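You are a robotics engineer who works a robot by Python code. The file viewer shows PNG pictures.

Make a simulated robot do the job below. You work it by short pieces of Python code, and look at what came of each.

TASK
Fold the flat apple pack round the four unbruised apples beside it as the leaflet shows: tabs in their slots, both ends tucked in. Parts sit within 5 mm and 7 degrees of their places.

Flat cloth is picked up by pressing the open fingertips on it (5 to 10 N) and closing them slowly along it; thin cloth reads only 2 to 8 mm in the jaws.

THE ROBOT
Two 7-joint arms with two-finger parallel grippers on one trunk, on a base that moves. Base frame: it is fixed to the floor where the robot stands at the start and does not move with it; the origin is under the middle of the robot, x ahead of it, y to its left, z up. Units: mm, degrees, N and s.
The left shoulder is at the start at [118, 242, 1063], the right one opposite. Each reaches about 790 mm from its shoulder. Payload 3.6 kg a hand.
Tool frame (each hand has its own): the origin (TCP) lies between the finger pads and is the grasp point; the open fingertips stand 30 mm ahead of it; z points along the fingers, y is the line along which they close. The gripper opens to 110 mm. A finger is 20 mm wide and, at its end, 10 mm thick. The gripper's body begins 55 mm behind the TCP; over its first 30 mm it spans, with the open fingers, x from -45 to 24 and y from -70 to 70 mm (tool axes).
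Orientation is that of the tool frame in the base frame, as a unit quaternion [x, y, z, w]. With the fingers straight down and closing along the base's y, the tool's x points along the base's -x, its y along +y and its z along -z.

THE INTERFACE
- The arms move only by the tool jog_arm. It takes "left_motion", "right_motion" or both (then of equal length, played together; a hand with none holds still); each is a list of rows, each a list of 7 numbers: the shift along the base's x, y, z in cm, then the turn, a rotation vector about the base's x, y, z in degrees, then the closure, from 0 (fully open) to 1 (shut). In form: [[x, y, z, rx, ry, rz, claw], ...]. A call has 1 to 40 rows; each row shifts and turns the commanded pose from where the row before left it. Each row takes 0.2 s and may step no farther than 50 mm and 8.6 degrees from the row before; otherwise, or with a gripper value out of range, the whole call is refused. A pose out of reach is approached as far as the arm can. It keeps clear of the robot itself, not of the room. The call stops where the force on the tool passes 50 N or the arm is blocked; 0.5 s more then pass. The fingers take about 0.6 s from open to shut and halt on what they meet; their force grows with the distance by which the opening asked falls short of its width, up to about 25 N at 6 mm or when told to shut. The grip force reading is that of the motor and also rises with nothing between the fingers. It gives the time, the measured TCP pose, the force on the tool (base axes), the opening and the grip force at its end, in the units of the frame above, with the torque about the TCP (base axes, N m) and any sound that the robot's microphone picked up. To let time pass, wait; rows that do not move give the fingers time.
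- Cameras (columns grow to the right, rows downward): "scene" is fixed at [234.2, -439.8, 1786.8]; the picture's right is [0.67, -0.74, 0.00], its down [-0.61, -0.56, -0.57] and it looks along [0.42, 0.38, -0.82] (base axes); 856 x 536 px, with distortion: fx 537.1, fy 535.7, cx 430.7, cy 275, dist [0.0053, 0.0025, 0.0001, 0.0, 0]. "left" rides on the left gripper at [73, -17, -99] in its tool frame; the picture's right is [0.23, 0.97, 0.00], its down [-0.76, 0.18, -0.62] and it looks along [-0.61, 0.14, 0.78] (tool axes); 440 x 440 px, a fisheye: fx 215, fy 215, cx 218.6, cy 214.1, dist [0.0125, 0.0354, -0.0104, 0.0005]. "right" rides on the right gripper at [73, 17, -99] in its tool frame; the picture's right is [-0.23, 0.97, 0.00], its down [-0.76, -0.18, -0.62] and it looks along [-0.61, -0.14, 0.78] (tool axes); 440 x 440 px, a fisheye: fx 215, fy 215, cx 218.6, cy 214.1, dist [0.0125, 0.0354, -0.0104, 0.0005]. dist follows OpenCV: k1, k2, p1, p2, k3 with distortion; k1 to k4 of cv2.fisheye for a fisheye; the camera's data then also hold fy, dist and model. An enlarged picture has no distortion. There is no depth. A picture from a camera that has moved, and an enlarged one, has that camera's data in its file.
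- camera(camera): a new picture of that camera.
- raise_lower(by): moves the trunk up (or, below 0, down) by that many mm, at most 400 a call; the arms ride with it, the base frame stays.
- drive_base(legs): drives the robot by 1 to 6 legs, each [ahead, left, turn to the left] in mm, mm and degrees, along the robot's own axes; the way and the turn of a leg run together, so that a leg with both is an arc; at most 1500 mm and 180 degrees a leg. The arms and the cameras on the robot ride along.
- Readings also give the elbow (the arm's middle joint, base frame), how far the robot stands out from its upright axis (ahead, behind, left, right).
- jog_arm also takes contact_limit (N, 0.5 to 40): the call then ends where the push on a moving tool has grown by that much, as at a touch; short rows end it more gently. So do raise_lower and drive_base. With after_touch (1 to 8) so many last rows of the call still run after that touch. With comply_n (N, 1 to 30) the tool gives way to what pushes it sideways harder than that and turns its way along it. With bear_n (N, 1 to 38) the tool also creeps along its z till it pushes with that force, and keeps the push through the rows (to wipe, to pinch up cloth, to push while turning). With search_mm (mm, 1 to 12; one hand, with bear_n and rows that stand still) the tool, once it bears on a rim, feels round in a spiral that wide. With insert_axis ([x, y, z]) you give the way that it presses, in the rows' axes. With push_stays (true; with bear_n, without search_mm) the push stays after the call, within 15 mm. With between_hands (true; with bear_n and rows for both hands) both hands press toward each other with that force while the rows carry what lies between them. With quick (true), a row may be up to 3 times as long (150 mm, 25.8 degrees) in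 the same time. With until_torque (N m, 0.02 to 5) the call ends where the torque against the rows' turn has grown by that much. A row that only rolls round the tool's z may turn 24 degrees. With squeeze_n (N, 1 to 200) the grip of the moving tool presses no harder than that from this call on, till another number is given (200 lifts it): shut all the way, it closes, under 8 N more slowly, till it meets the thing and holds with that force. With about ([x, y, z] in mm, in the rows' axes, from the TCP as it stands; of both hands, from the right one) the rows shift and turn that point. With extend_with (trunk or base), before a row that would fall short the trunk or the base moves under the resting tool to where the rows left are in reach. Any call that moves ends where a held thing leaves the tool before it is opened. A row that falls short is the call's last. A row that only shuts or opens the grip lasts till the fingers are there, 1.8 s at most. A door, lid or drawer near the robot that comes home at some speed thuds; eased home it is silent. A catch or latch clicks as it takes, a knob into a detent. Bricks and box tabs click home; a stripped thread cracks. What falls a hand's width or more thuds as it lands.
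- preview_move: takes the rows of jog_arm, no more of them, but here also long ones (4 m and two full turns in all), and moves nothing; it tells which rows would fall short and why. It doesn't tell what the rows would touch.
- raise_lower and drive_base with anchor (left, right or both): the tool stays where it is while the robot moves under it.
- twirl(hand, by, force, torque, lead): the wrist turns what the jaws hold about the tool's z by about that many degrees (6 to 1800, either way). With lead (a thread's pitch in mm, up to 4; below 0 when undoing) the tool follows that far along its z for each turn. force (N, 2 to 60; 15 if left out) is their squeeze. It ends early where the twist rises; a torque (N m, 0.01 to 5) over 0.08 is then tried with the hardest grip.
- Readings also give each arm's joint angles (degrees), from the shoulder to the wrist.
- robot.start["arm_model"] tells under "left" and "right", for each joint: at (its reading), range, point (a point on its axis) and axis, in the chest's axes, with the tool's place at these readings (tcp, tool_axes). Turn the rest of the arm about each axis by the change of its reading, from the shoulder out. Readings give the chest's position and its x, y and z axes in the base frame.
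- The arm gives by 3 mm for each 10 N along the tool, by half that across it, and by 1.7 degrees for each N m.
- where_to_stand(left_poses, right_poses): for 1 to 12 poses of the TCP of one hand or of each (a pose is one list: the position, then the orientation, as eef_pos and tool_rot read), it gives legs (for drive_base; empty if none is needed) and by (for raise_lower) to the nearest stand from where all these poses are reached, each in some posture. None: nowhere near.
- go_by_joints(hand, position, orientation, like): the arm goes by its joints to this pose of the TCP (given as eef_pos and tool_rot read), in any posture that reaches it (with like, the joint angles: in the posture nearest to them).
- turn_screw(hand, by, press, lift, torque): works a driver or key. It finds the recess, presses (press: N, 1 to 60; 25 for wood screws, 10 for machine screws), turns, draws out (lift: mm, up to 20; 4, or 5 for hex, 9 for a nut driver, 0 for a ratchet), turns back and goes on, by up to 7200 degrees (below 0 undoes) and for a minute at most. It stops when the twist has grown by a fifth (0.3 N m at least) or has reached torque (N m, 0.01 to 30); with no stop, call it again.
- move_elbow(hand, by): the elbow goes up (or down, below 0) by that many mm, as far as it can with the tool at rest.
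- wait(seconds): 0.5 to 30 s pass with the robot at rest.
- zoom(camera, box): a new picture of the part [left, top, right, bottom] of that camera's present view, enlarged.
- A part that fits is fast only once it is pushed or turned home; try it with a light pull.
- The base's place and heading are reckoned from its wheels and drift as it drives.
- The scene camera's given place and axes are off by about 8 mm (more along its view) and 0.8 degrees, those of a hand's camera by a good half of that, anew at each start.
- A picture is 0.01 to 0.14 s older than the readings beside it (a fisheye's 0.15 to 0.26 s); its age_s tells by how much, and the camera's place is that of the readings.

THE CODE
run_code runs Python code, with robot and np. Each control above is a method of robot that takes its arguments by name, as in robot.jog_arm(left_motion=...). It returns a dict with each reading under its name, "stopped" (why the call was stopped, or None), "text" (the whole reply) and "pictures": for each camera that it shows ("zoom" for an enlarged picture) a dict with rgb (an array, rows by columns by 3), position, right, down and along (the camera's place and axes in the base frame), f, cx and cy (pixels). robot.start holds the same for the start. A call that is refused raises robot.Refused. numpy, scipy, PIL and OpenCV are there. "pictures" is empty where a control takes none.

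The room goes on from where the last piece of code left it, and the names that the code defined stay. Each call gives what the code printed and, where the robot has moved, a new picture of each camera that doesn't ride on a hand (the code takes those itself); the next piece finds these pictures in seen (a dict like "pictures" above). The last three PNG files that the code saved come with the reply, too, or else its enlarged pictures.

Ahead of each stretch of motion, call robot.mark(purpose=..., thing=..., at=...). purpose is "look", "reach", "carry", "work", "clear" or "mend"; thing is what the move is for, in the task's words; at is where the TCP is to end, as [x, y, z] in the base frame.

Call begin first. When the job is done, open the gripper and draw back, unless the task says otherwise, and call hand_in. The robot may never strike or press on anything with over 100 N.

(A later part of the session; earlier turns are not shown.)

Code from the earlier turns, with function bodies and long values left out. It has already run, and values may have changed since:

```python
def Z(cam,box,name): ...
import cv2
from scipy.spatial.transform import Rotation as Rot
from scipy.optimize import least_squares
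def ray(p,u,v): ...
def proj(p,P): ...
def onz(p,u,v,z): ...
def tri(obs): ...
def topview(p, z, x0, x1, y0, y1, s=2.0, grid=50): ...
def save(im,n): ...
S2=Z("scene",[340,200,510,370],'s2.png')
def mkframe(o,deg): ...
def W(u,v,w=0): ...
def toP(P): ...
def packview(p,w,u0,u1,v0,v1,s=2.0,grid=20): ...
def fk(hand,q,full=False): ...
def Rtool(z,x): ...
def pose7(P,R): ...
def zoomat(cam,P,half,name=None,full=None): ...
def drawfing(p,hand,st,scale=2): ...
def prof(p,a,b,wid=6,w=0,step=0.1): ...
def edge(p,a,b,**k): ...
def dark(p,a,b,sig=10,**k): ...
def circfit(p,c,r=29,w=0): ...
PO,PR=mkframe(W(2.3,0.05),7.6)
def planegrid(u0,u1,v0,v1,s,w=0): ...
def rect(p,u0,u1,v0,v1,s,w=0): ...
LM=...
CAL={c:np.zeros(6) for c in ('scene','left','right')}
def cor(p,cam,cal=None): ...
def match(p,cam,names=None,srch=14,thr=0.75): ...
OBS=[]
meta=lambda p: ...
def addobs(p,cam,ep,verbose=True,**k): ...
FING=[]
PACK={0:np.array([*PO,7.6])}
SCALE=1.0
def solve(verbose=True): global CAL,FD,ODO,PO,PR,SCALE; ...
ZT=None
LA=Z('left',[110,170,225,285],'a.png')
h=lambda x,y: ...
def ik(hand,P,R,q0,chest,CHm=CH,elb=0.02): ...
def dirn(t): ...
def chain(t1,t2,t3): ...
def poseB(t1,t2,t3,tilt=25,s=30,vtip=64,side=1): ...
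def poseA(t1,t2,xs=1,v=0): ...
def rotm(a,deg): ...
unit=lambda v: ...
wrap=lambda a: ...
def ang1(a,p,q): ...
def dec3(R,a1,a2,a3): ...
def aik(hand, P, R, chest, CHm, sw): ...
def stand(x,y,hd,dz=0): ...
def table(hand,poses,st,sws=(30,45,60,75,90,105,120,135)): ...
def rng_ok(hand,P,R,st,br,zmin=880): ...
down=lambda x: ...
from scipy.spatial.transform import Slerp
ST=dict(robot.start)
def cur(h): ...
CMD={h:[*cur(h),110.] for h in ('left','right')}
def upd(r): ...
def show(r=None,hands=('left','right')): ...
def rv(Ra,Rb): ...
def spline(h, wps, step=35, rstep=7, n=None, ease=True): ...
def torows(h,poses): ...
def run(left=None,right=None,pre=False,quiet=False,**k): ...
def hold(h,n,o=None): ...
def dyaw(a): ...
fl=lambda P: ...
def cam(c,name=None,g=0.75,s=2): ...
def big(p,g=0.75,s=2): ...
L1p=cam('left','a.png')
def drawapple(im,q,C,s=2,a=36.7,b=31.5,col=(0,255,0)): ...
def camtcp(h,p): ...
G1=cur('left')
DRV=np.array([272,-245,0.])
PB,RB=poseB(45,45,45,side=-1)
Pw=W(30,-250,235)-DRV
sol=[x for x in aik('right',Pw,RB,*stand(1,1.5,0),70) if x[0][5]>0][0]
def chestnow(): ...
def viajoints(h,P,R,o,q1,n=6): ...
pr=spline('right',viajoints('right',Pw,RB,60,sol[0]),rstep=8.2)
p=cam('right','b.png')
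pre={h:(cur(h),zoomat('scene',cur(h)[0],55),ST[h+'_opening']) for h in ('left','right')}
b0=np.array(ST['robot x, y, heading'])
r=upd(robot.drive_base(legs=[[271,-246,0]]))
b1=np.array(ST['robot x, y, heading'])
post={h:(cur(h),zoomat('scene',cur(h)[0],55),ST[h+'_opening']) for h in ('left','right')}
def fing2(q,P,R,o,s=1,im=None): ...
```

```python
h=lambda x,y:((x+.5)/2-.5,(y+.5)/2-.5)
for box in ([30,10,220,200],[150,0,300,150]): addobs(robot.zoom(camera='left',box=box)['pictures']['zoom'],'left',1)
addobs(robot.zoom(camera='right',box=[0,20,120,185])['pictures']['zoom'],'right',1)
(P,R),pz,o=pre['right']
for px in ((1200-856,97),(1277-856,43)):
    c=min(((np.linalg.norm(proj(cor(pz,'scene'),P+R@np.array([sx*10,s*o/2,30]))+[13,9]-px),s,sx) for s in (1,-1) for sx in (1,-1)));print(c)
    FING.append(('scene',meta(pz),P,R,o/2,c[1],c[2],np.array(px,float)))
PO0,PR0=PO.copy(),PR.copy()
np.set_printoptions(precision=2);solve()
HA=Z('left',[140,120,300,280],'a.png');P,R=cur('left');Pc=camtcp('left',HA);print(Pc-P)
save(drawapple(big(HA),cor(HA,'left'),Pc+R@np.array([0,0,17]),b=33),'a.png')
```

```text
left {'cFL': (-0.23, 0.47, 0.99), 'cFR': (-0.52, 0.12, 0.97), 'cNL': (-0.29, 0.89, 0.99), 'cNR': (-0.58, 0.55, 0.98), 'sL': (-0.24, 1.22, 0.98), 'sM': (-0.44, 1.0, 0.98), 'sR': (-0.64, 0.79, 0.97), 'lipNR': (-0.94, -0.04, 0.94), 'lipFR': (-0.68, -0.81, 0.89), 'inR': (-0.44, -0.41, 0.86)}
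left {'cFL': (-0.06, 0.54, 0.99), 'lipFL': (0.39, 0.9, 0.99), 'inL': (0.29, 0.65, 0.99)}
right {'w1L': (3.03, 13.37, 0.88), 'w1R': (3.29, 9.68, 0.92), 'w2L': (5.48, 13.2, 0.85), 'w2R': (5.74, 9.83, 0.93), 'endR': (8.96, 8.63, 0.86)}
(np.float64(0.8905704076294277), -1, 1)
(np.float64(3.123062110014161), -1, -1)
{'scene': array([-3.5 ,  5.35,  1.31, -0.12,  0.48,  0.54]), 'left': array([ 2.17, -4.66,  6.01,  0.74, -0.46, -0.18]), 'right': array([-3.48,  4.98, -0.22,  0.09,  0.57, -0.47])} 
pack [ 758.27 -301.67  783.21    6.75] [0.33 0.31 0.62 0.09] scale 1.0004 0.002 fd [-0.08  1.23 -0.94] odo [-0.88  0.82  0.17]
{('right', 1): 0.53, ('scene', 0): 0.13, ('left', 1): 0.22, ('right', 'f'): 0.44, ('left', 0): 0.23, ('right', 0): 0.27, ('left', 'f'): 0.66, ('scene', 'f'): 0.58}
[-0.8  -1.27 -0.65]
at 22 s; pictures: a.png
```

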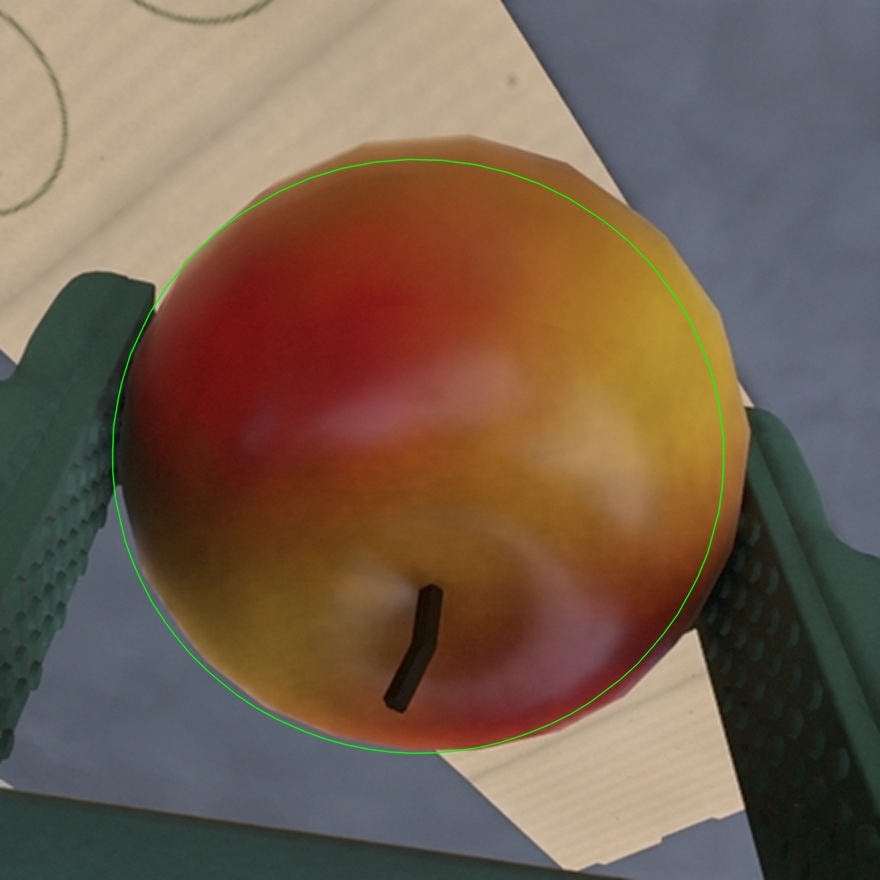

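```python
FING=[(c,p,(p['position']-R@np.array([73.3,-16.7 if c=='left' else 16.7,-99]) if c!='scene' else P),R,o,s,sx,px) for c,p,P,R,o,s,sx,px in FING]
solve()
def intool(p,hand,px,axis,val):
    P=camtcp(hand,p);R=cur(hand)[1];o,d=ray(cor(p,hand),*px);o=R.T@(o-P);d=R.T@d;return o+d*(val-o[axis])/d[axis]
print('stem',intool(HA,'left',h(431,590),2,-8),intool(HA,'left',h(431,590),0,0),'centre',intool(HA,'left',h(434,443),2,17))
l1=cor(L1p,'left');la=cor(LA,'left');s2=cor(S2,'scene')
P,e=tri([(l1,*h(438,337)),(la,*h(604,369)),(s2,247.5,277)]);print(toP(P),e,G1[1].T@(P-G1[0]-np.array([-.2,-.7,1.3])))
pl=spline('left',[(W(-38,-32,110),None,0),(W(-44.85,-41.9,65),None,0)])
t=run(left=pl,pre=True)
```

```text
{'scene': array([-3.88,  5.56,  3.52, -0.12,  0.52,  0.6 ]), 'left': array([ 0.59, -4.09,  5.29,  0.68, -0.43, -0.08]), 'right': array([-3.24,  4.42,  0.59, -0.03,  0.5 , -0.39])} 
pack [ 757.74 -302.56  784.78    6.67] [0.33 0.31 0.62 0.09] scale 0.9969 0.002 fd [-0.14  0.82 -0.81] odo [-1.51  1.55  0.17]
{('right', 1): 0.31, ('scene', 0): 0.13, ('left', 1): 0.22, ('right', 'f'): 0.34, ('left', 0): 0.22, ('right', 0): 0.25, ('left', 'f'): 0.44, ('scene', 'f'): 0.62}
stem [ 0.89 -0.03 -8.  ] [ 0.    0.16 -6.96] centre [ 2.97 -0.26 17.  ]
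[-113.11  383.82   55.99] [0.4, 1.2, 1.1] [ 2.41 -3.77 -9.36]
8 rows: every row is in reach
at 22 s; pictures: scene
```

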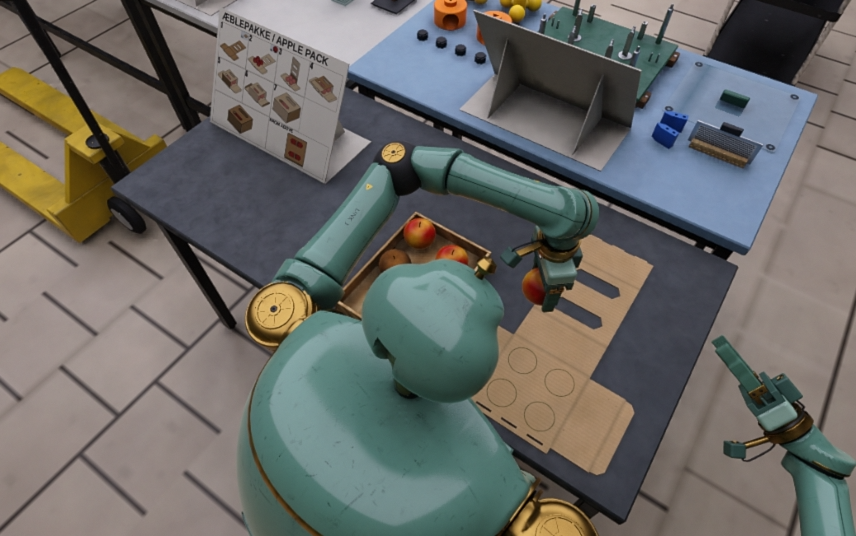

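```python
RA=dyaw(41);off=np.array([2.,0,0])
tgt=W(-44.85,-41.9,46)-RA@off
robot.mark(purpose='carry',thing='unbruised apple',at=fl(tgt))
run(left=spline('left',[(W(-38,-32,110),RA,0),(tgt+[0,0,9],RA,0)]))
p=cam('left','a.png');print(camtcp('left',p)-CMD['left'][0],rv(CMD['left'][1],cur('left')[1]))
addobs(robot.zoom(camera='left',box=[40,0,340,300])['pictures']['zoom'],'left',1)
```

```text
t 23.5 stopped: None ["left joints allow a turn about the tool's z of: [280.0, -130.0]"]
  left P [-44.32 -44.59  53.52] err [-0.64 -1.26 -1.48] F [ 0.77 -0.29 -2.4 ] Tq(Ncm) [-2.75  2.34  3.  ] op 72.1 gf 7.4 
     q [ 105.6   -5.8  -95.5   86.1  121.9 -102.2   81.5] el [ 700.1  -66.3 1053.9]
[-0.63 -3.46  0.22] [0.08 0.21 0.24]
left {'sM': (2.22, -2.52, 0.96), 'sR': (2.24, -1.14, 0.96), 'w1L': (-6.03, -4.21, 0.87), 'lipNR': (2.28, 1.6, 0.96)}
at 24 s; pictures: scene, a.png
```

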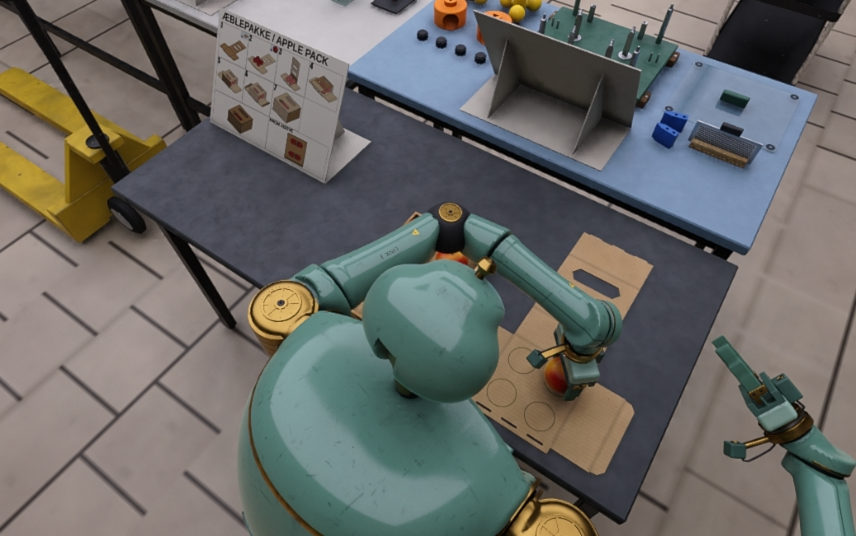

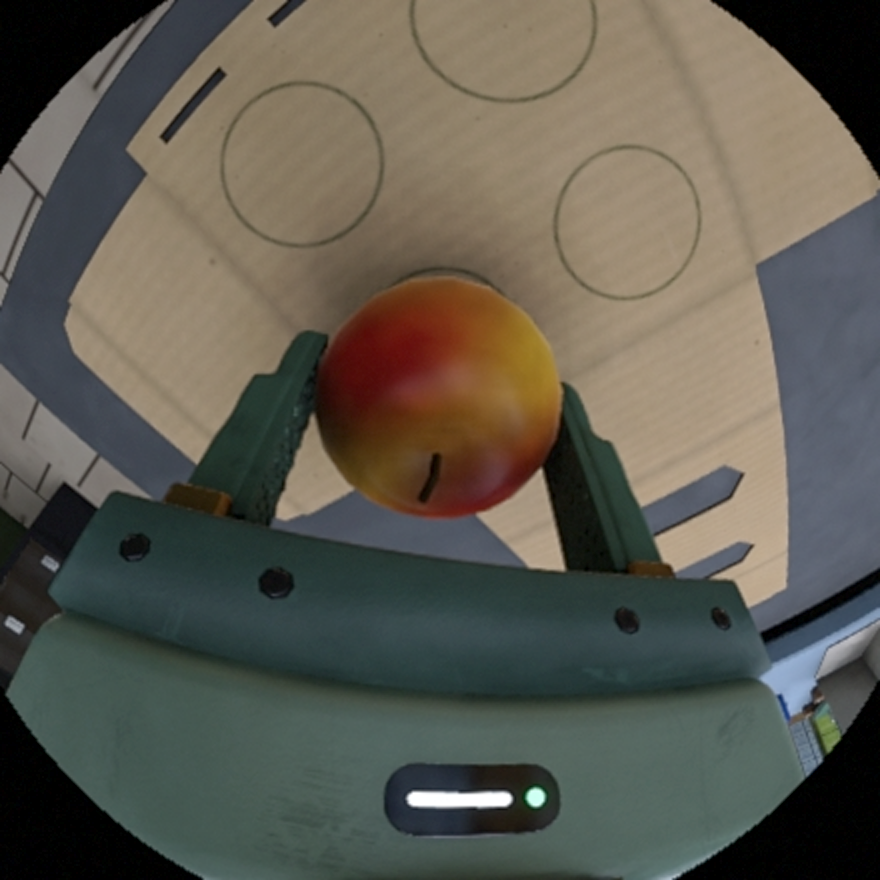

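```python
OBS=OBS[:-4]
PO=PO-np.array([0,0,3.8])
for box in ([25,10,225,210],[230,30,430,230],[310,200,400,290]): addobs(robot.zoom(camera='left',box=box)['pictures']['zoom'],'left',1)
keyof=lambda p:tuple(np.round(p['position'],1))
NZ={}
def cor(p,cam,cal=None,nz=None):
    x=(cal or CAL)[cam]+(NZ if nz is None else nz).get(keyof(p),0);A=np.array([p['right'],p['down'],p['along']]);q=dict(p)
    q['position']=np.array(p['position'])+A.T@x[:3];B=Rot.from_rotvec(np.radians(x[3:])).as_matrix().T@A
    q['right'],q['down'],q['along']=B;return q
def solve(verbose=True):
    global CAL,SCALE,PO,PR,ODO,FD,NZ
    keys=sorted({keyof(o[1]) for o in OBS if o[0]!='scene'})
    def camray(p,px): A=np.array([p['right'],p['down'],p['along']]);return A@ray(p,*px)[1]
    G={}
    for cam,p,ep,n,px in OBS: G.setdefault((cam,ep,keyof(p)),[p,[],[]]);g=G[(cam,ep,keyof(p))];g[1].append([*LM[n][:2],0]);g[2].append(camray(p,px))
    FRy=[camray(f[1],f[7]) for f in FING]
    def unpack(x): return {'scene':x[:6],'left':x[6:12],'right':x[12:18]},x[18:22],x[22],x[23:26],x[26:29],{k:x[29+6*i:35+6*i] for i,k in enumerate(keys)}
    def res(x,split=False):
        cal,pk,sc,fd,od,nz=unpack(x);F1=mkframe(pk[:3],pk[3]);F0=mkframe(pk[:3]+np.array([od[0],od[1],0]),pk[3]+od[2]);r=[];tag={}
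        for (cam,ep,k),(p,X,D) in G.items():
            oo,RR=F0 if (cam=='scene' or ep==0) else F1;q=cor(p,cam,cal,nz);d=np.array(D)@np.array([q['right'],q['down'],q['along']])
            V=oo+sc*np.array(X)@RR.T-q['position'];e=V-d*(V*d).sum(1)[:,None];r+=list(e.ravel()/0.3);tag[(cam,ep,k[2])]=round(float(np.sqrt((e**2).sum(1).mean())),2)
        for (cam,p,P,Rt,op,s,sx,px),dc in zip(FING,FRy):
            q=cor(p,cam,cal,{});d=dc@np.array([q['right'],q['down'],q['along']]);V=P+Rt@np.array([sx*(10+fd[0]),s*(op+fd[1]),30+fd[2]])-q['position'];r+=list((V-d*(V@d))/(1.2 if cam=='scene' else 0.4))
        for c,st,sr in (('scene',8,.7),('left',4.5,.4),('right',4.5,.4)): r+=list(cal[c][:3]/st)+list(cal[c][3:]/sr)
        for k in keys: r+=list(nz[k]/np.array([1,1,1,.15,.15,.15]))
        r+=list(fd/.7)+list(od/np.array([8,8,.7]))+[(sc-1)/.02]
        if ZT is not None: r+=[(pk[2]-ZT)/0.7]
        return tag if split else np.array(r)
    x0=np.r_[CAL['scene'],CAL['left'],CAL['right'],PACK[0],SCALE,np.zeros(6+6*len(keys))]
    f=least_squares(res,x0,x_scale='jac');cal,pk,SCALE,FD,ODO,NZ=unpack(f.x);CAL=dict(cal);PACK[0]=pk;PO,PR=mkframe(pk[:3],pk[3])
    if verbose:
        sd=np.sqrt(np.diag(np.linalg.inv(f.jac.T@f.jac)));print(CAL,'\npack',pk,sd[18:22],'scale',round(SCALE,4),round(sd[22],4),'fd',FD,'odo',ODO,'sdL',sd[6:12]);print(list(res(f.x,True).values()));print(np.array(list(NZ.values())))
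solve()
def truetcp(h,p): return camtcp(h,p)+np.array([p['right'],p['down'],p['along']]).T@NZ.get(keyof(p),np.zeros(6))[:3]
print(toP(truetcp('left',p)+RA@off),toP(cur('left')[0]+RA@off),toP(CMD['left'][0]+RA@off))
```

```text
left {'cNR': (0.51, -2.61, 0.99), 'sM': (0.57, -2.51, 0.98), 'sR': (0.58, -2.55, 0.97), 'lipNR': (0.8, -2.83, 0.96)}
left {'cFL': (0.32, -2.46, 0.99), 'lipFL': (0.54, -3.18, 0.76), 'inL': (0.17, -2.55, 0.99)}
left {'w1L': (0.45, -2.37, 0.98), 'w2L': (0.47, -2.44, 0.97), 'endL': (0.52, -2.37, 0.97)}
{'scene': array([-2.85,  6.76,  1.63, -0.05,  0.46,  0.56]), 'left': array([ 0.46, -3.9 ,  4.76,  0.73, -0.37, -0.08]), 'right': array([-3.14,  4.73,  0.12,  0.04,  0.46, -0.45])} 
pack [ 757.67 -303.65  783.35    6.77] [0.8  0.72 0.93 0.14] scale 1.0002 0.0026 fd [-0.21  1.02 -0.82] odo [-0.25  2.7   0.13] sdL [0.38 0.45 0.92 0.1  0.11 0.11]
[0.24, 0.18, 0.24, 0.16, 0.13, 0.18]
[[-0.14  0.18  0.73  0.02  0.06  0.02]
 [ 1.12 -0.14 -0.15 -0.    0.02 -0.03]
 [ 0.46  0.5  -2.06  0.05  0.06  0.  ]
 [-0.49  0.03  1.13  0.04 -0.04 -0.09]
 [-0.4   0.02 -0.1  -0.02 -0.02 -0.07]]
[-46.21 -43.23  58.58] [-45.51 -41.93  54.95] [-44.73 -40.75  56.43]
at 24 s; pictures: 081_zoom.png, 082_zoom.png, 083_zoom.png
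```

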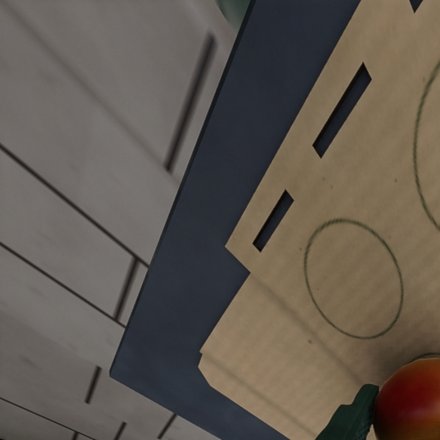

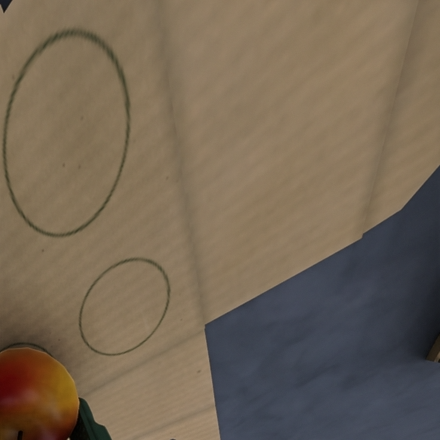

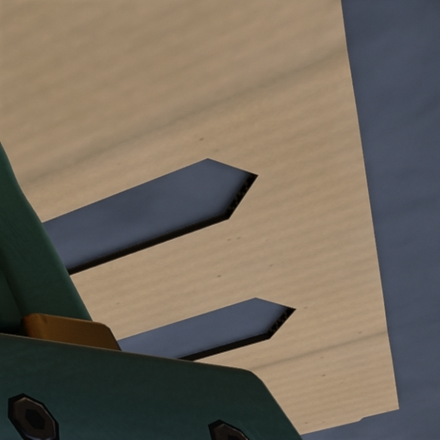

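```python
def line(h,d,n,o=None,R=None,start=None):
    P0,R0,o0=start or CMD[h];Rs=Slerp([0,1],Rot.from_matrix([R0,R0 if R is None else R]))
    return [(P0+PR@np.array(d,float)*(i+1)/n,Rs((i+1)/n).as_matrix(),o0 if o is None else o) for i in range(n)]
a=line('left',[1.35,1.3,-6],2);b=line('left',[0,0,-10],8,start=a[-1])
run(left=a+b,contact_limit=2.5)
def locate(hand,boxes=None,names=None,thr=0.85,verbose=True,add=False):
    # TCP in the pack's frame from the hand camera's view of the pack's marks
    p=robot.camera(camera=hand)['pictures'][hand];ob=[]
    for pic in [p]+[robot.zoom(camera=hand,box=b)['pictures']['zoom'] for b in (boxes or [])]:
        for n,x in match(pic,hand,names=names,thr=thr,srch=8).items():
            ob.append((n,ray(cor(pic,hand,nz={}),*x[0])[1]))
            if add: OBS.append((hand,meta(pic),1,n,x[0]))
    c=cor(p,hand,nz={})['position']
    if not ob: print('no marks');return p,camtcp(hand,p),cur(hand)[1]
    X=np.array([W(*LM[n][:2]) for n,_ in ob]);D=np.array([d for _,d in ob])
    def res(x):
        d=Rot.from_rotvec(np.radians(x[3:])).apply(D);V=X-c-x[:3];return np.r_[((V-d*(V*d).sum(1)[:,None])/.3).ravel(),x[:3]/3,x[3:]/.25]
    f=least_squares(res,np.zeros(6),loss='soft_l1');dR=Rot.from_rotvec(np.radians(f.x[3:])).as_matrix();T=c+f.x[:3]+dR@(camtcp(hand,p)-c)
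    if verbose: print(hand,len(ob),'marks rms',round(float(np.sqrt(np.mean(f.fun[:-6]**2))*.3),2),'d',f.x,'TCP',toP(T),'-cmd',PR.T@(T-CMD[hand][0]),'-read',PR.T@(T-cur(hand)[0]))
    return p,T,dR@cur(hand)[1]
p,T,_=locate('left');save(big(p),'a.png');print(toP(T+RA@off))
```

```text
t 25.7 stopped: stopped in row 8 (left hand): the force on the tool changed by as much as was asked; the commanded pose now lies on the row's line, as far along as the tool got ["left joints allow a turn about the tool's z of: [280.0, -130.0]", "stopped in row 8 (left hand): the force on the tool changed by as much as was asked; the commanded pose now lies on the row's line, as far along as the tool got"]
  left P [-41.3  -41.07  43.75] err [0. 0. 0.] F [ 0.5  -0.06 -0.2 ] Tq(Ncm) [ 1.35  2.86 -2.  ] op 72.1 gf 6.9 
     q [ 104.2   -5.5  -96.2   86.1  120.2 -101.3   80.9] el [ 697.1  -63.6 1050.6]
left 6 marks rms 0.07 d [-0.66  0.14 -0.6  -0.09  0.   -0.03] TCP [-43.78 -42.59  44.16] -cmd [-2.47 -1.52  0.41] -read [-2.47 -1.52  0.41]
[-45.09 -41.07  44.16]
at 26 s; pictures: scene, a.png
```

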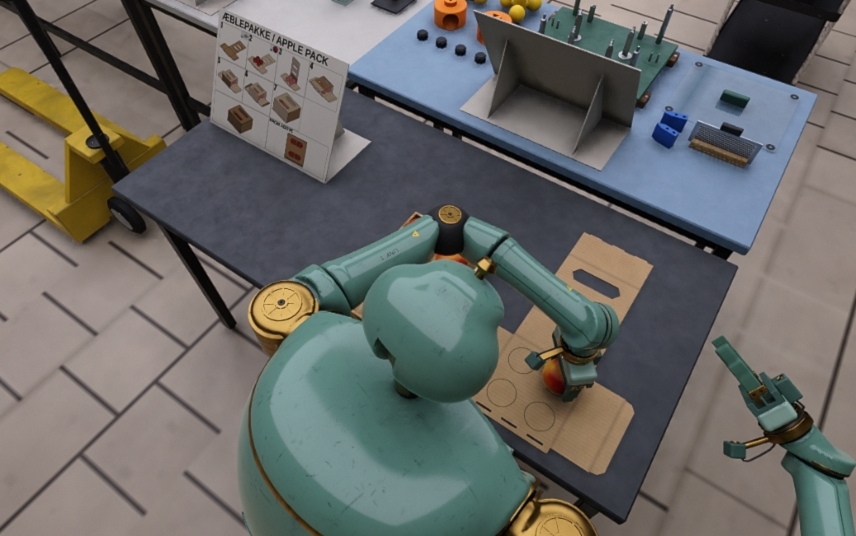

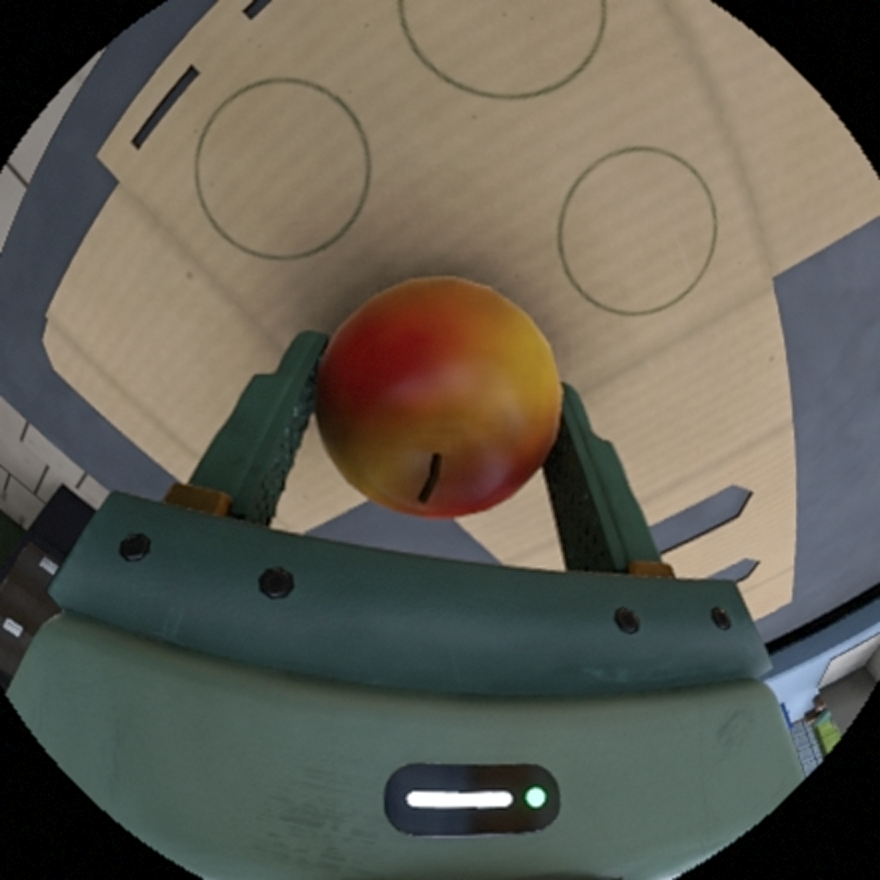

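```python
def show(r=None,hands=('left','right')):
    if r is not None: print('t',r.get('time_s'),[l[:150] for l in r['text'].split('\n') if not l.startswith(('left_','right_','time_s','trunk travel','robot x','stands out','chest','left joints','right joints'))])
    for h in hands: print(' ',h,'P',toP(ST[h+'_eef_pos']),'err',PR.T@(cur(h)[0]-CMD[h][0]),'F',PR.T@np.array(ST[h+'_ft_force']),'Tq(Ncm)',100*PR.T@np.array(ST[h+'_wrist_torque']),'op',ST[h+'_opening'],'gf',ST[h+'_gripper_force'],'\n     q',np.array(ST[h+'_joint angles']),'el',np.array(ST[h+'_elbow']))
WO,WR=PO.copy(),PR.copy()
def old2new(q):
    o0,R0_=mkframe(PACK[0][:3]+np.array([ODO[0],ODO[1],0]),PACK[0][3]+ODO[2]);o1,R1=mkframe(PACK[0][:3],PACK[0][3]);M=R1@R0_.T;q=dict(q)
    q['position']=o1+M@(q['position']-o0)
    for k in ('right','down','along'): q[k]=M@q[k]
    return q
sc=lambda p:old2new(cor(p,'scene'))
s2=sc(S2);APL={k:toP(onz(s2,*a,PO[2]+30.5)) for k,a in (('FL',(410.5,106.5)),('FR',(512.5,192.5)),('NR',(401.5,333.5)),('B',(334.5,205.5)))};print(APL)
CMD['left'][0]=T;c=toP(T);n=APL['NR']
robot.mark(purpose='clear',thing='unbruised apple',at=fl(W(c[0],c[1],115)))
run(left=hold('left',1,86))
pl=spline('left',[(W(c[0],c[1],112),RA,86),(W(c[0]-5,c[1]+45,138),RA,86),(W(n[0],n[1]-45,138),RA,86),(W(n[0],n[1],110),RA,86)],step=42)
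if run(left=pl,pre=True).startswith('every'):
    robot.mark(purpose='reach',thing='unbruised apple',at=fl(W(n[0],n[1],46)));run(left=pl)
    z=robot.zoom(camera='left',box=[145,85,295,235])['pictures']['zoom'];print(PR.T@(camtcp('left',z)-CMD['left'][0]))
    save(drawapple(big(z),cor(z,'left'),W(*n),b=33),'a.png')
    zs=zoomat('scene',W(-85,0,20),70);save(drawapple(big(zs,1,1),sc(zs),W(-44.85,-41.9,30),s=1,b=33),'b.png')
```

```text
{'FL': array([ 84.79, 390.44,  30.5 ]), 'FR': array([ 62.61, 286.08,  30.5 ]), 'NR': array([-76.74, 282.65,  30.5 ]), 'B': array([-18.32, 382.53,  30.5 ])}
t 26.3 []
  left P [-41.66 -41.53  43.55] err [ 2.12  1.06 -0.61] F [-0.11 -0.09 -0.5 ] Tq(Ncm) [0.47 3.97 2.  ] op 86.4 gf 0.1 
     q [ 104.2   -5.6  -96.2   86.   120.2 -101.3   81. ] el [ 698.5  -63.7 1049. ]
12 rows: every row is in reach
t 29.1 []
  left P [-74.01 284.66 109.85] err [ 2.73  2.02 -0.15] F [-0.68  0.18 -0.3 ] Tq(Ncm) [-1.87  1.23  1.  ] op 86.4 gf 0.0 
     q [ 112.8   59.8  -92.4  140.2  129.9 -108.8   72.7] el [ 569.   249.2 1081.2]
[0.8 2.4 0.6]
at 29 s; pictures: scene, a.png, b.png
```

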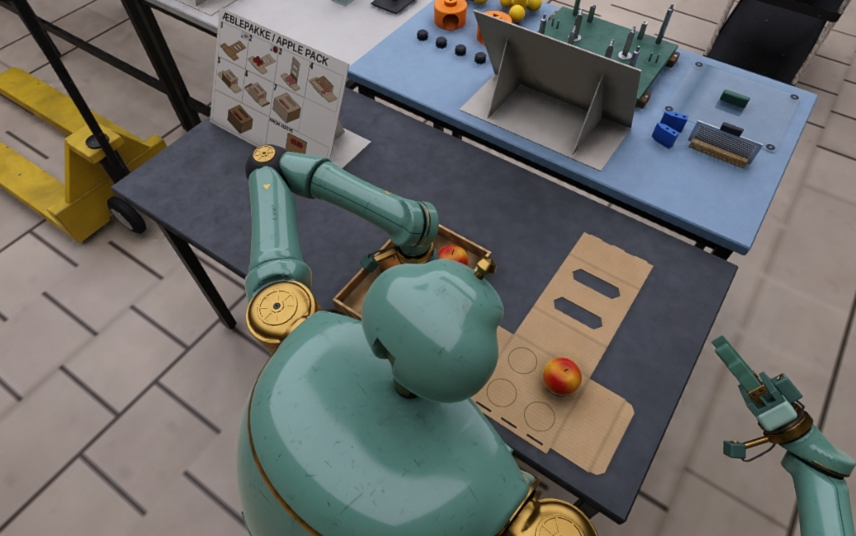

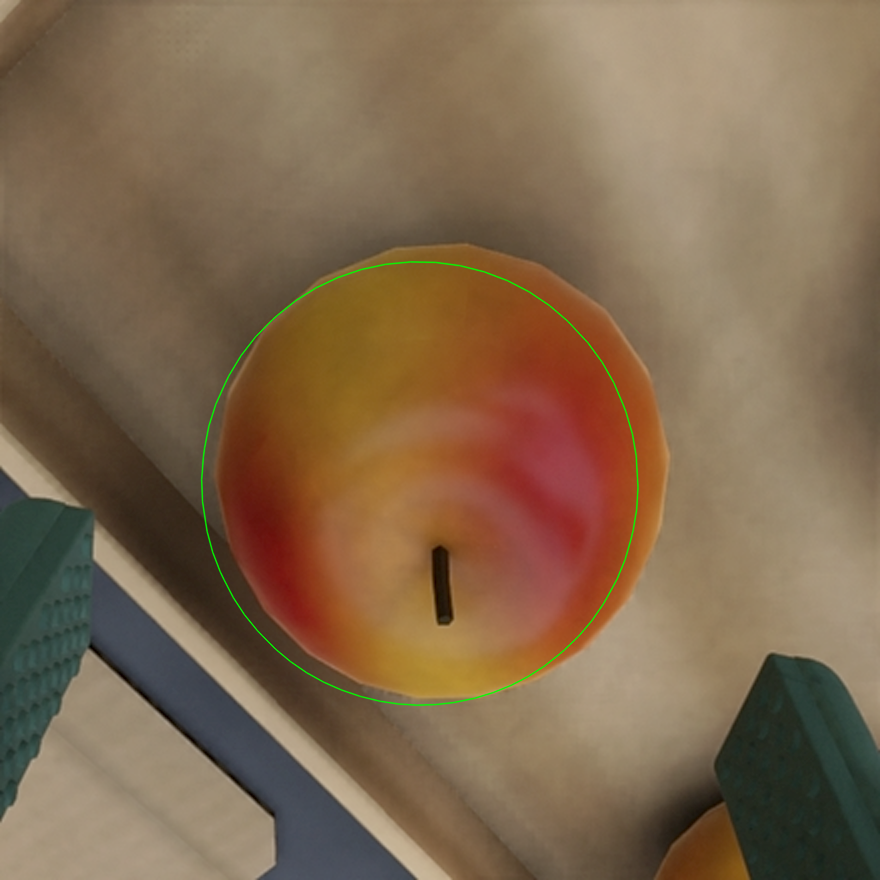

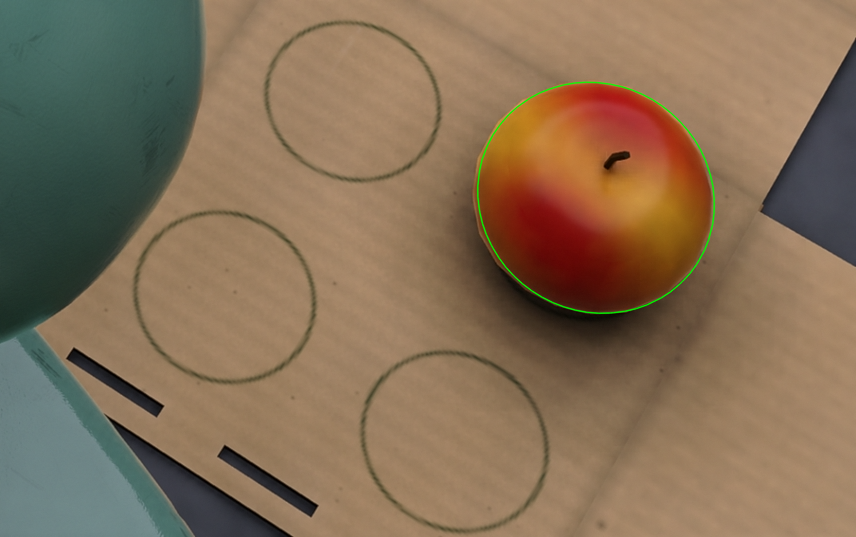

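```python
q=cor(z,'left');T=camtcp('left',z)
a=toP(onz(q,*h(440,550),PO[2]+56));b=toP(onz(q,*h(443,471),PO[2]+32));print(a,b,toP(T))
d=(a+b)/2-toP(T);d[2]=46.5-toP(T)[2];print(d)
def grip_apple(d,R=None,o=86):
    run(left=spline('left',[(CMD['left'][0]+PR@(d*[1,1,.35]),R,o),(CMD['left'][0]+PR@d,R,o)],step=25),quiet=True);show(None,('left',))
    assert not ST['stopped'] and np.linalg.norm(ST['left_ft_force'])<3
    run(left=hold('left',1,0),squeeze_n=9)
def carry(tu,tv,R,name='a.png',wz=56):
    c=toP(CMD['left'][0]);e=unit(np.array([tu,tv])-c[:2])*45
    robot.mark(purpose='carry',thing='unbruised apple',at=fl(W(tu,tv,44)))
    run(left=spline('left',[(W(c[0],c[1],118),None,0),(W(c[0]+e[0],c[1]+e[1],142),None,0),(W(tu-e[0],tv-e[1],142),R,0),(W(tu,tv,118),R,0),(W(tu,tv,wz),R,0)],step=38))
grip_apple(d)
assert 68<ST['left_opening']<77
CMD['left'][0]=CMD['left'][0]+PR@np.array([.5,.7,0])
carry(-128.85,-41.9,RA)
p,T,Rt=locate('left');save(big(p),'a.png');z=robot.zoom(camera='left',box=[140,120,300,280])['pictures']['zoom'];save(big(z),'b.png')
```

```text
[-76.87 287.09  56.  ] [-78.63 288.94  32.  ] [-75.94 285.05 110.6 ]
[ -1.81   2.97 -64.1 ]
  left P [-76.29 287.55  44.25] err [ 2.26  1.94 -1.65] F [ 0.23  0.27 -0.1 ] Tq(Ncm) [1.35 2.86 0.  ] op 86.4 gf 0.1 
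     q [ 101.4   60.1  -95.4  140.1  113.8 -103.6   70.3] el [ 572.7  249.8 1046.3]
t 32.3 []
  left P [-76.72 287.3   44.05] err [ 1.83  1.69 -1.85] F [-0.51 -0.04  0.  ] Tq(Ncm) [-1.99  0.24  1.  ] op 72.2 gf 7.7 
     q [ 101.4   59.9  -95.6  140.2  113.8 -103.8   70.7] el [ 571.9  248.4 1045.4]
t 35.8 []
  left P [-127.47  -41.61   55.65] err [ 1.38  0.29 -0.35] F [-0.29  0.13 -1.4 ] Tq(Ncm) [-1.11 -0.88  0.  ] op 72.2 gf 7.2 
     q [108.8  -8.6 -98.   99.7 121.2 -97.8  95.3] el [ 695.8  -81.5 1071.1]
left 6 marks rms 0.02 d [-0.65 -1.18  1.33 -0.01 -0.02  0.04] TCP [-128.02  -42.12   57.15] -cmd [ 0.83 -0.22  1.15] -read [-0.55 -0.52  1.5 ]
at 36 s; pictures: scene, a.png, b.png
```

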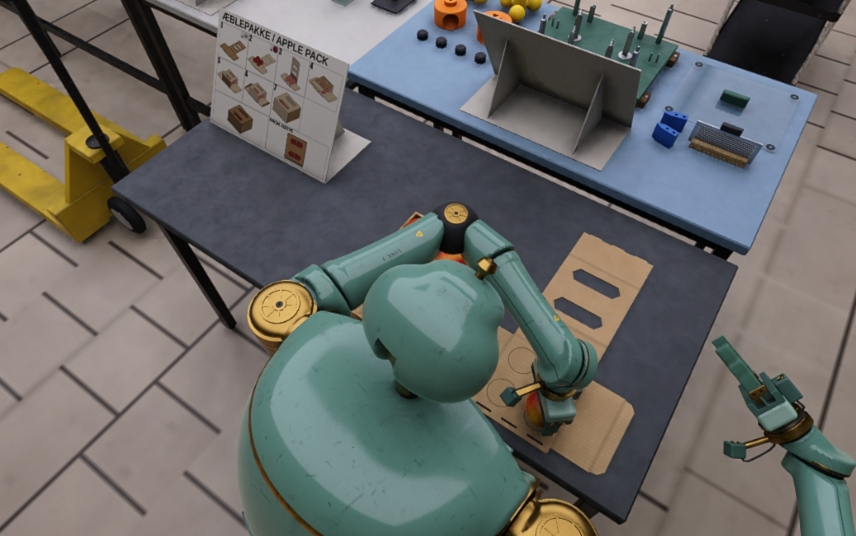

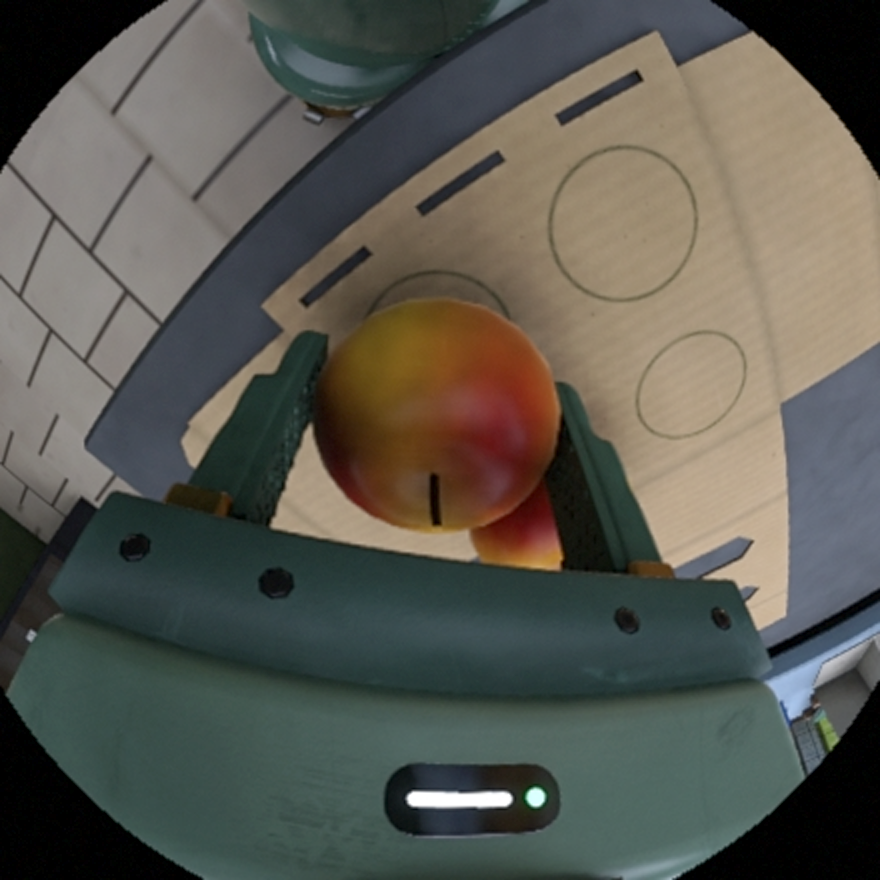

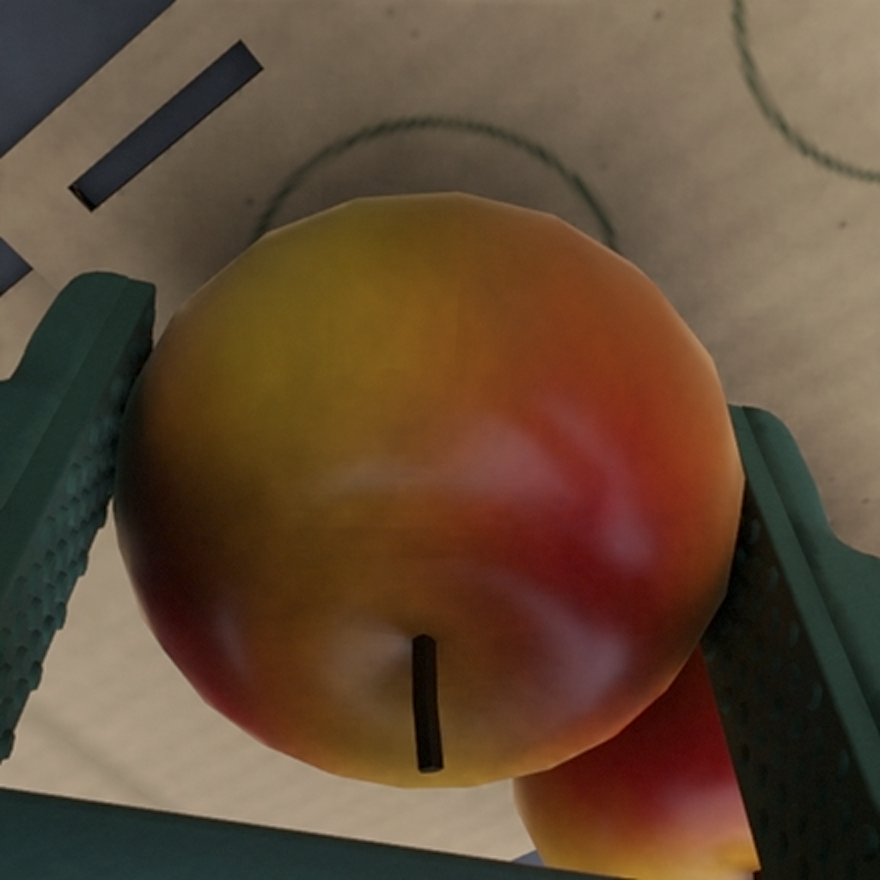

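```python
a=intool(z,'left',h(424,640),2,-9.5);b=intool(z,'left',h(430,490),2,15.5);print(a,b)
off=np.array([(a[0]+b[0])/2+.2,0,0])
def setdown(tu,tv,T,off,wc):
    d=np.array([tu,tv,0])-toP(T+CMD['left'][1]@off);d[2]=wc+4-toP(T)[2];print('d',d)
    a=line('left',d,2);b=line('left',[0,0,-9],7,start=a[-1]);run(left=a+b,contact_limit=2.5);assert ST['stopped']
    p,T,_=locate('left');print('apple',toP(T+CMD['left'][1]@off));CMD['left'][0]=(T+cur('left')[0])/2;CMD['left'][1]=b[-1][1]
def nextapple(n,R,o=86,wz=110):
    c=toP(CMD['left'][0]);robot.mark(purpose='clear',thing='unbruised apple',at=fl(W(c[0],c[1],115)));run(left=hold('left',1,86),quiet=True)
    pl=spline('left',[(W(c[0],c[1],112),None,86),(W(c[0]+15,c[1]+45,138),None,86),(W(n[0]-15,n[1]-45,138),R,o),(W(n[0],n[1],wz),R,o)],step=40)
    assert run(left=pl,pre=True).startswith('every')
    robot.mark(purpose='reach',thing='unbruised apple',at=fl(W(n[0],n[1],46)));run(left=pl)
setdown(-128.85,-41.9,T,off,43)
n=APL['FR']+[-1,4.5,0];nextapple(n,RA)
z=robot.zoom(camera='left',box=[145,85,295,235])['pictures']['zoom'];print(PR.T@(camtcp('left',z)-CMD['left'][0]))
save(drawapple(big(z),cor(z,'left'),W(*n),b=33),'a.png')
CIRC=[(-44.85,-41.9),(-128.85,-41.9),(-128.85,41.9),(-44.85,41.9)]
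def checkapples(k,name='b.png'):
    zs=zoomat('scene',W(-85,0,20),80);im=big(zs,1,1)
    for c in CIRC[:k]: drawapple(im,sc(zs),W(*c,29),s=1,a=37,b=34)
    save(im,name);return zs
zs=checkapples(2);L3p=cam('left','c.png')
```

```text
[-5.45  0.31 -9.5 ] [-3.4   0.26 15.5 ]
d [ -3.59   3.42 -10.15]
t 37.8 ["stopped in row 7 (left hand): the force on the tool changed by as much as was asked; the commanded pose now lies on the row's line, as far along as th"]
  left P [-130.85  -36.98   42.35] err [0. 0. 0.] F [ 0.62 -0.68 -1.  ] Tq(Ncm) [-5.2 -1.4  1. ] op 72.2 gf 7.0 
     q [107.4  -8.3 -99.3 100.8 118.9 -96.5  95.8] el [ 694.8  -78.9 1066.6]
left 3 marks rms 0.03 d [ 0.27 -0.15 -2.41 -0.01 -0.    0.04] TCP [-131.57  -38.24   41.81] -cmd [-0.72 -1.27 -0.54] -read [-0.72 -1.27 -0.54]
apple [-128.82  -41.45   41.81]
14 rows: every row is in reach
t 41.6 []
  left P [ 62.54 291.4  110.05] err [0.93 0.83 0.05] F [ 1.43  1.04 -0.1 ] Tq(Ncm) [ 0.  0. -2.] op 86.1 gf 0.0 
     q [ 107.5   51.5  -87.9  109.8  129.4 -113.6   53.1] el [ 607.6  222.1 1071.3]
[-1.04 -2.08  0.73]
at 42 s; pictures: scene, a.png, b.png, c.png
```

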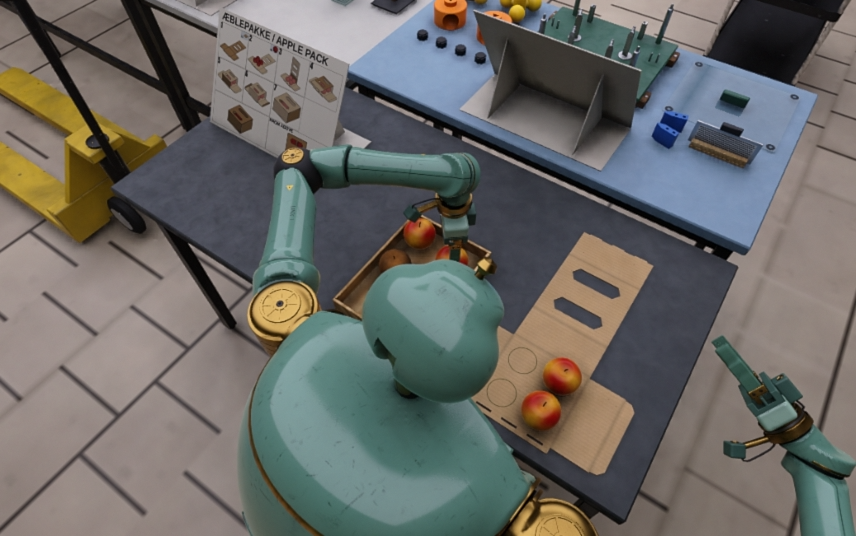

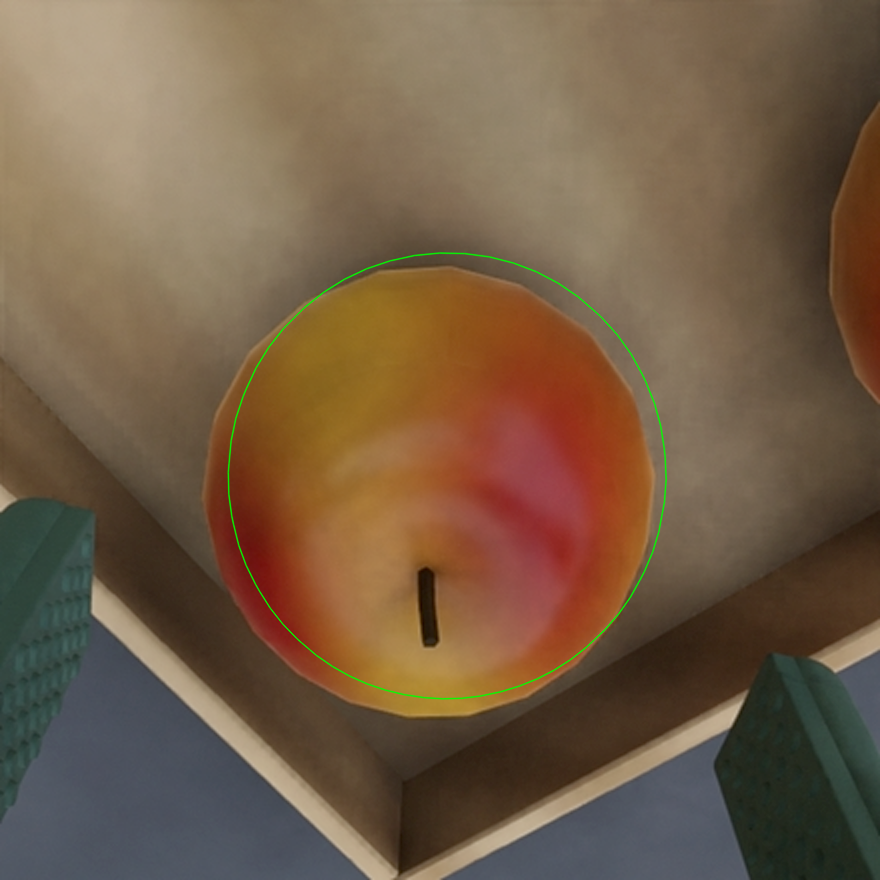

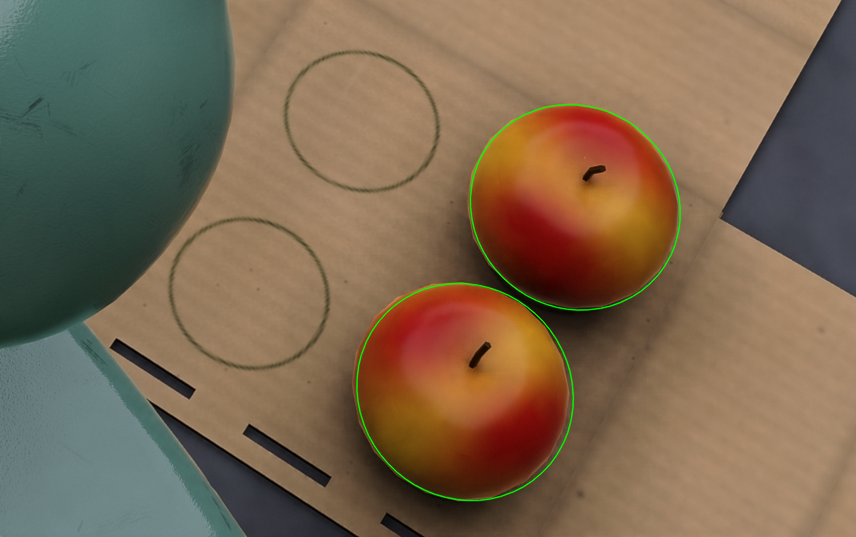

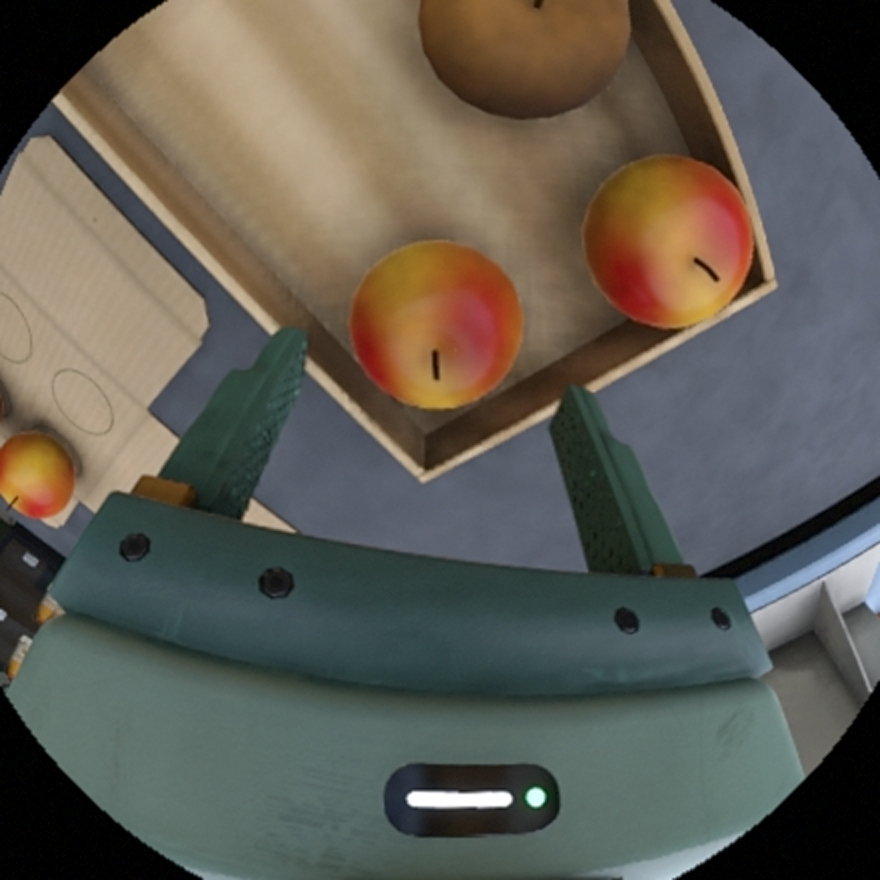

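```python
q=cor(z,'left');T=camtcp('left',z)
a=toP(onz(q,*h(426,572),PO[2]+56));b=toP(onz(q,*h(429,492),PO[2]+32));print(a,b,toP(T))
zf=robot.zoom(camera='left',box=[270,50,410,190])['pictures']['zoom'];save(big(zf),'c.png')
l3=cor(L3p,'left');print('FL',toP(onz(l3,*h(696,261),PO[2]+56)),toP(onz(l3,*h(668,241),PO[2]+32)),'inner corner',toP(onz(l3,*h(765,283),PO[2]+35.5)),'outer',toP(onz(l3,*h(777,287),PO[2]+35.5)),'FRc',toP(onz(l3,*h(424,470),PO[2]+35.5)))
for k,o in (('stem',[(l3,*h(696,261)),(s2,411.5,85)]),('corner',[(l3,*h(777,287)),(s2,398,37)]),('cornerR',[(l3,*h(422,483)),(s2,636,165)])):
    P,e=tri(o);print(k,toP(P),e)
d=(a+b)/2-toP(T);d[2]=46.5-toP(T)[2];print(d)
grip_apple(d);assert 68<ST['left_opening']<77
carry(*CIRC[2],RA)
p,T,Rt=locate('left');save(big(p),'a.png');z=robot.zoom(camera='left',box=[140,120,300,280])['pictures']['zoom'];save(big(z),'b.png')
```

```text
[ 61.51 286.65  56.  ] [ 59.68 288.39  32.  ] [ 60.57 288.5  110.73]
FL [ 85.11 391.92  56.  ] [ 83.58 392.42  32.  ] inner corner [125.89 431.42  35.5 ] outer [131.61 437.75  35.5 ] FRc [123.09 232.99  35.5 ]
stem [ 96.38 398.67  37.59] [0.9, 0.9]
corner [111.83 421.17  61.6 ] [0.7, 0.7]
cornerR [130.53 225.71  34.86] [0.2, 0.2]
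[  0.03  -0.98 -64.23]
  left P [ 61.48 290.12  43.45] err [-0.16  0.52 -2.32] F [ 0.48 -0.16  0.5 ] Tq(Ncm) [-3.5   4.44  2.  ] op 86.1 gf 0.1 
     q [  98.2   51.2  -88.2  109.4  117.7 -106.4   49.4] el [ 605.9  222.2 1033. ]
t 44.7 []
  left P [ 61.33 289.74  43.95] err [-0.31  0.14 -1.82] F [-0.95 -0.39  0.5 ] Tq(Ncm) [-0.88  1.11 -1.  ] op 72.4 gf 7.5 
     q [  98.2   51.3  -88.1  109.6  117.6 -106.2   49.4] el [ 607.7  222.5 1034.4]
t 48.2 []
  left P [-128.16   43.27   55.55] err [ 0.69  1.37 -0.45] F [-0.66  0.38 -0.6 ] Tq(Ncm) [-2.86  1.35  4.  ] op 72.3 gf 7.3 
     q [108.8   5.7 -98.5 118.3 118.4 -97.8  99.7] el [ 706.5   -0.1 1073.1]
left 5 marks rms 0.04 d [-0.68  0.26  1.04 -0.01 -0.05 -0.02] TCP [-130.97   41.93   57.86] -cmd [-2.12  0.03  1.86] -read [-2.81 -1.33  2.31]
at 48 s; pictures: scene, c.png, a.png, b.png
```

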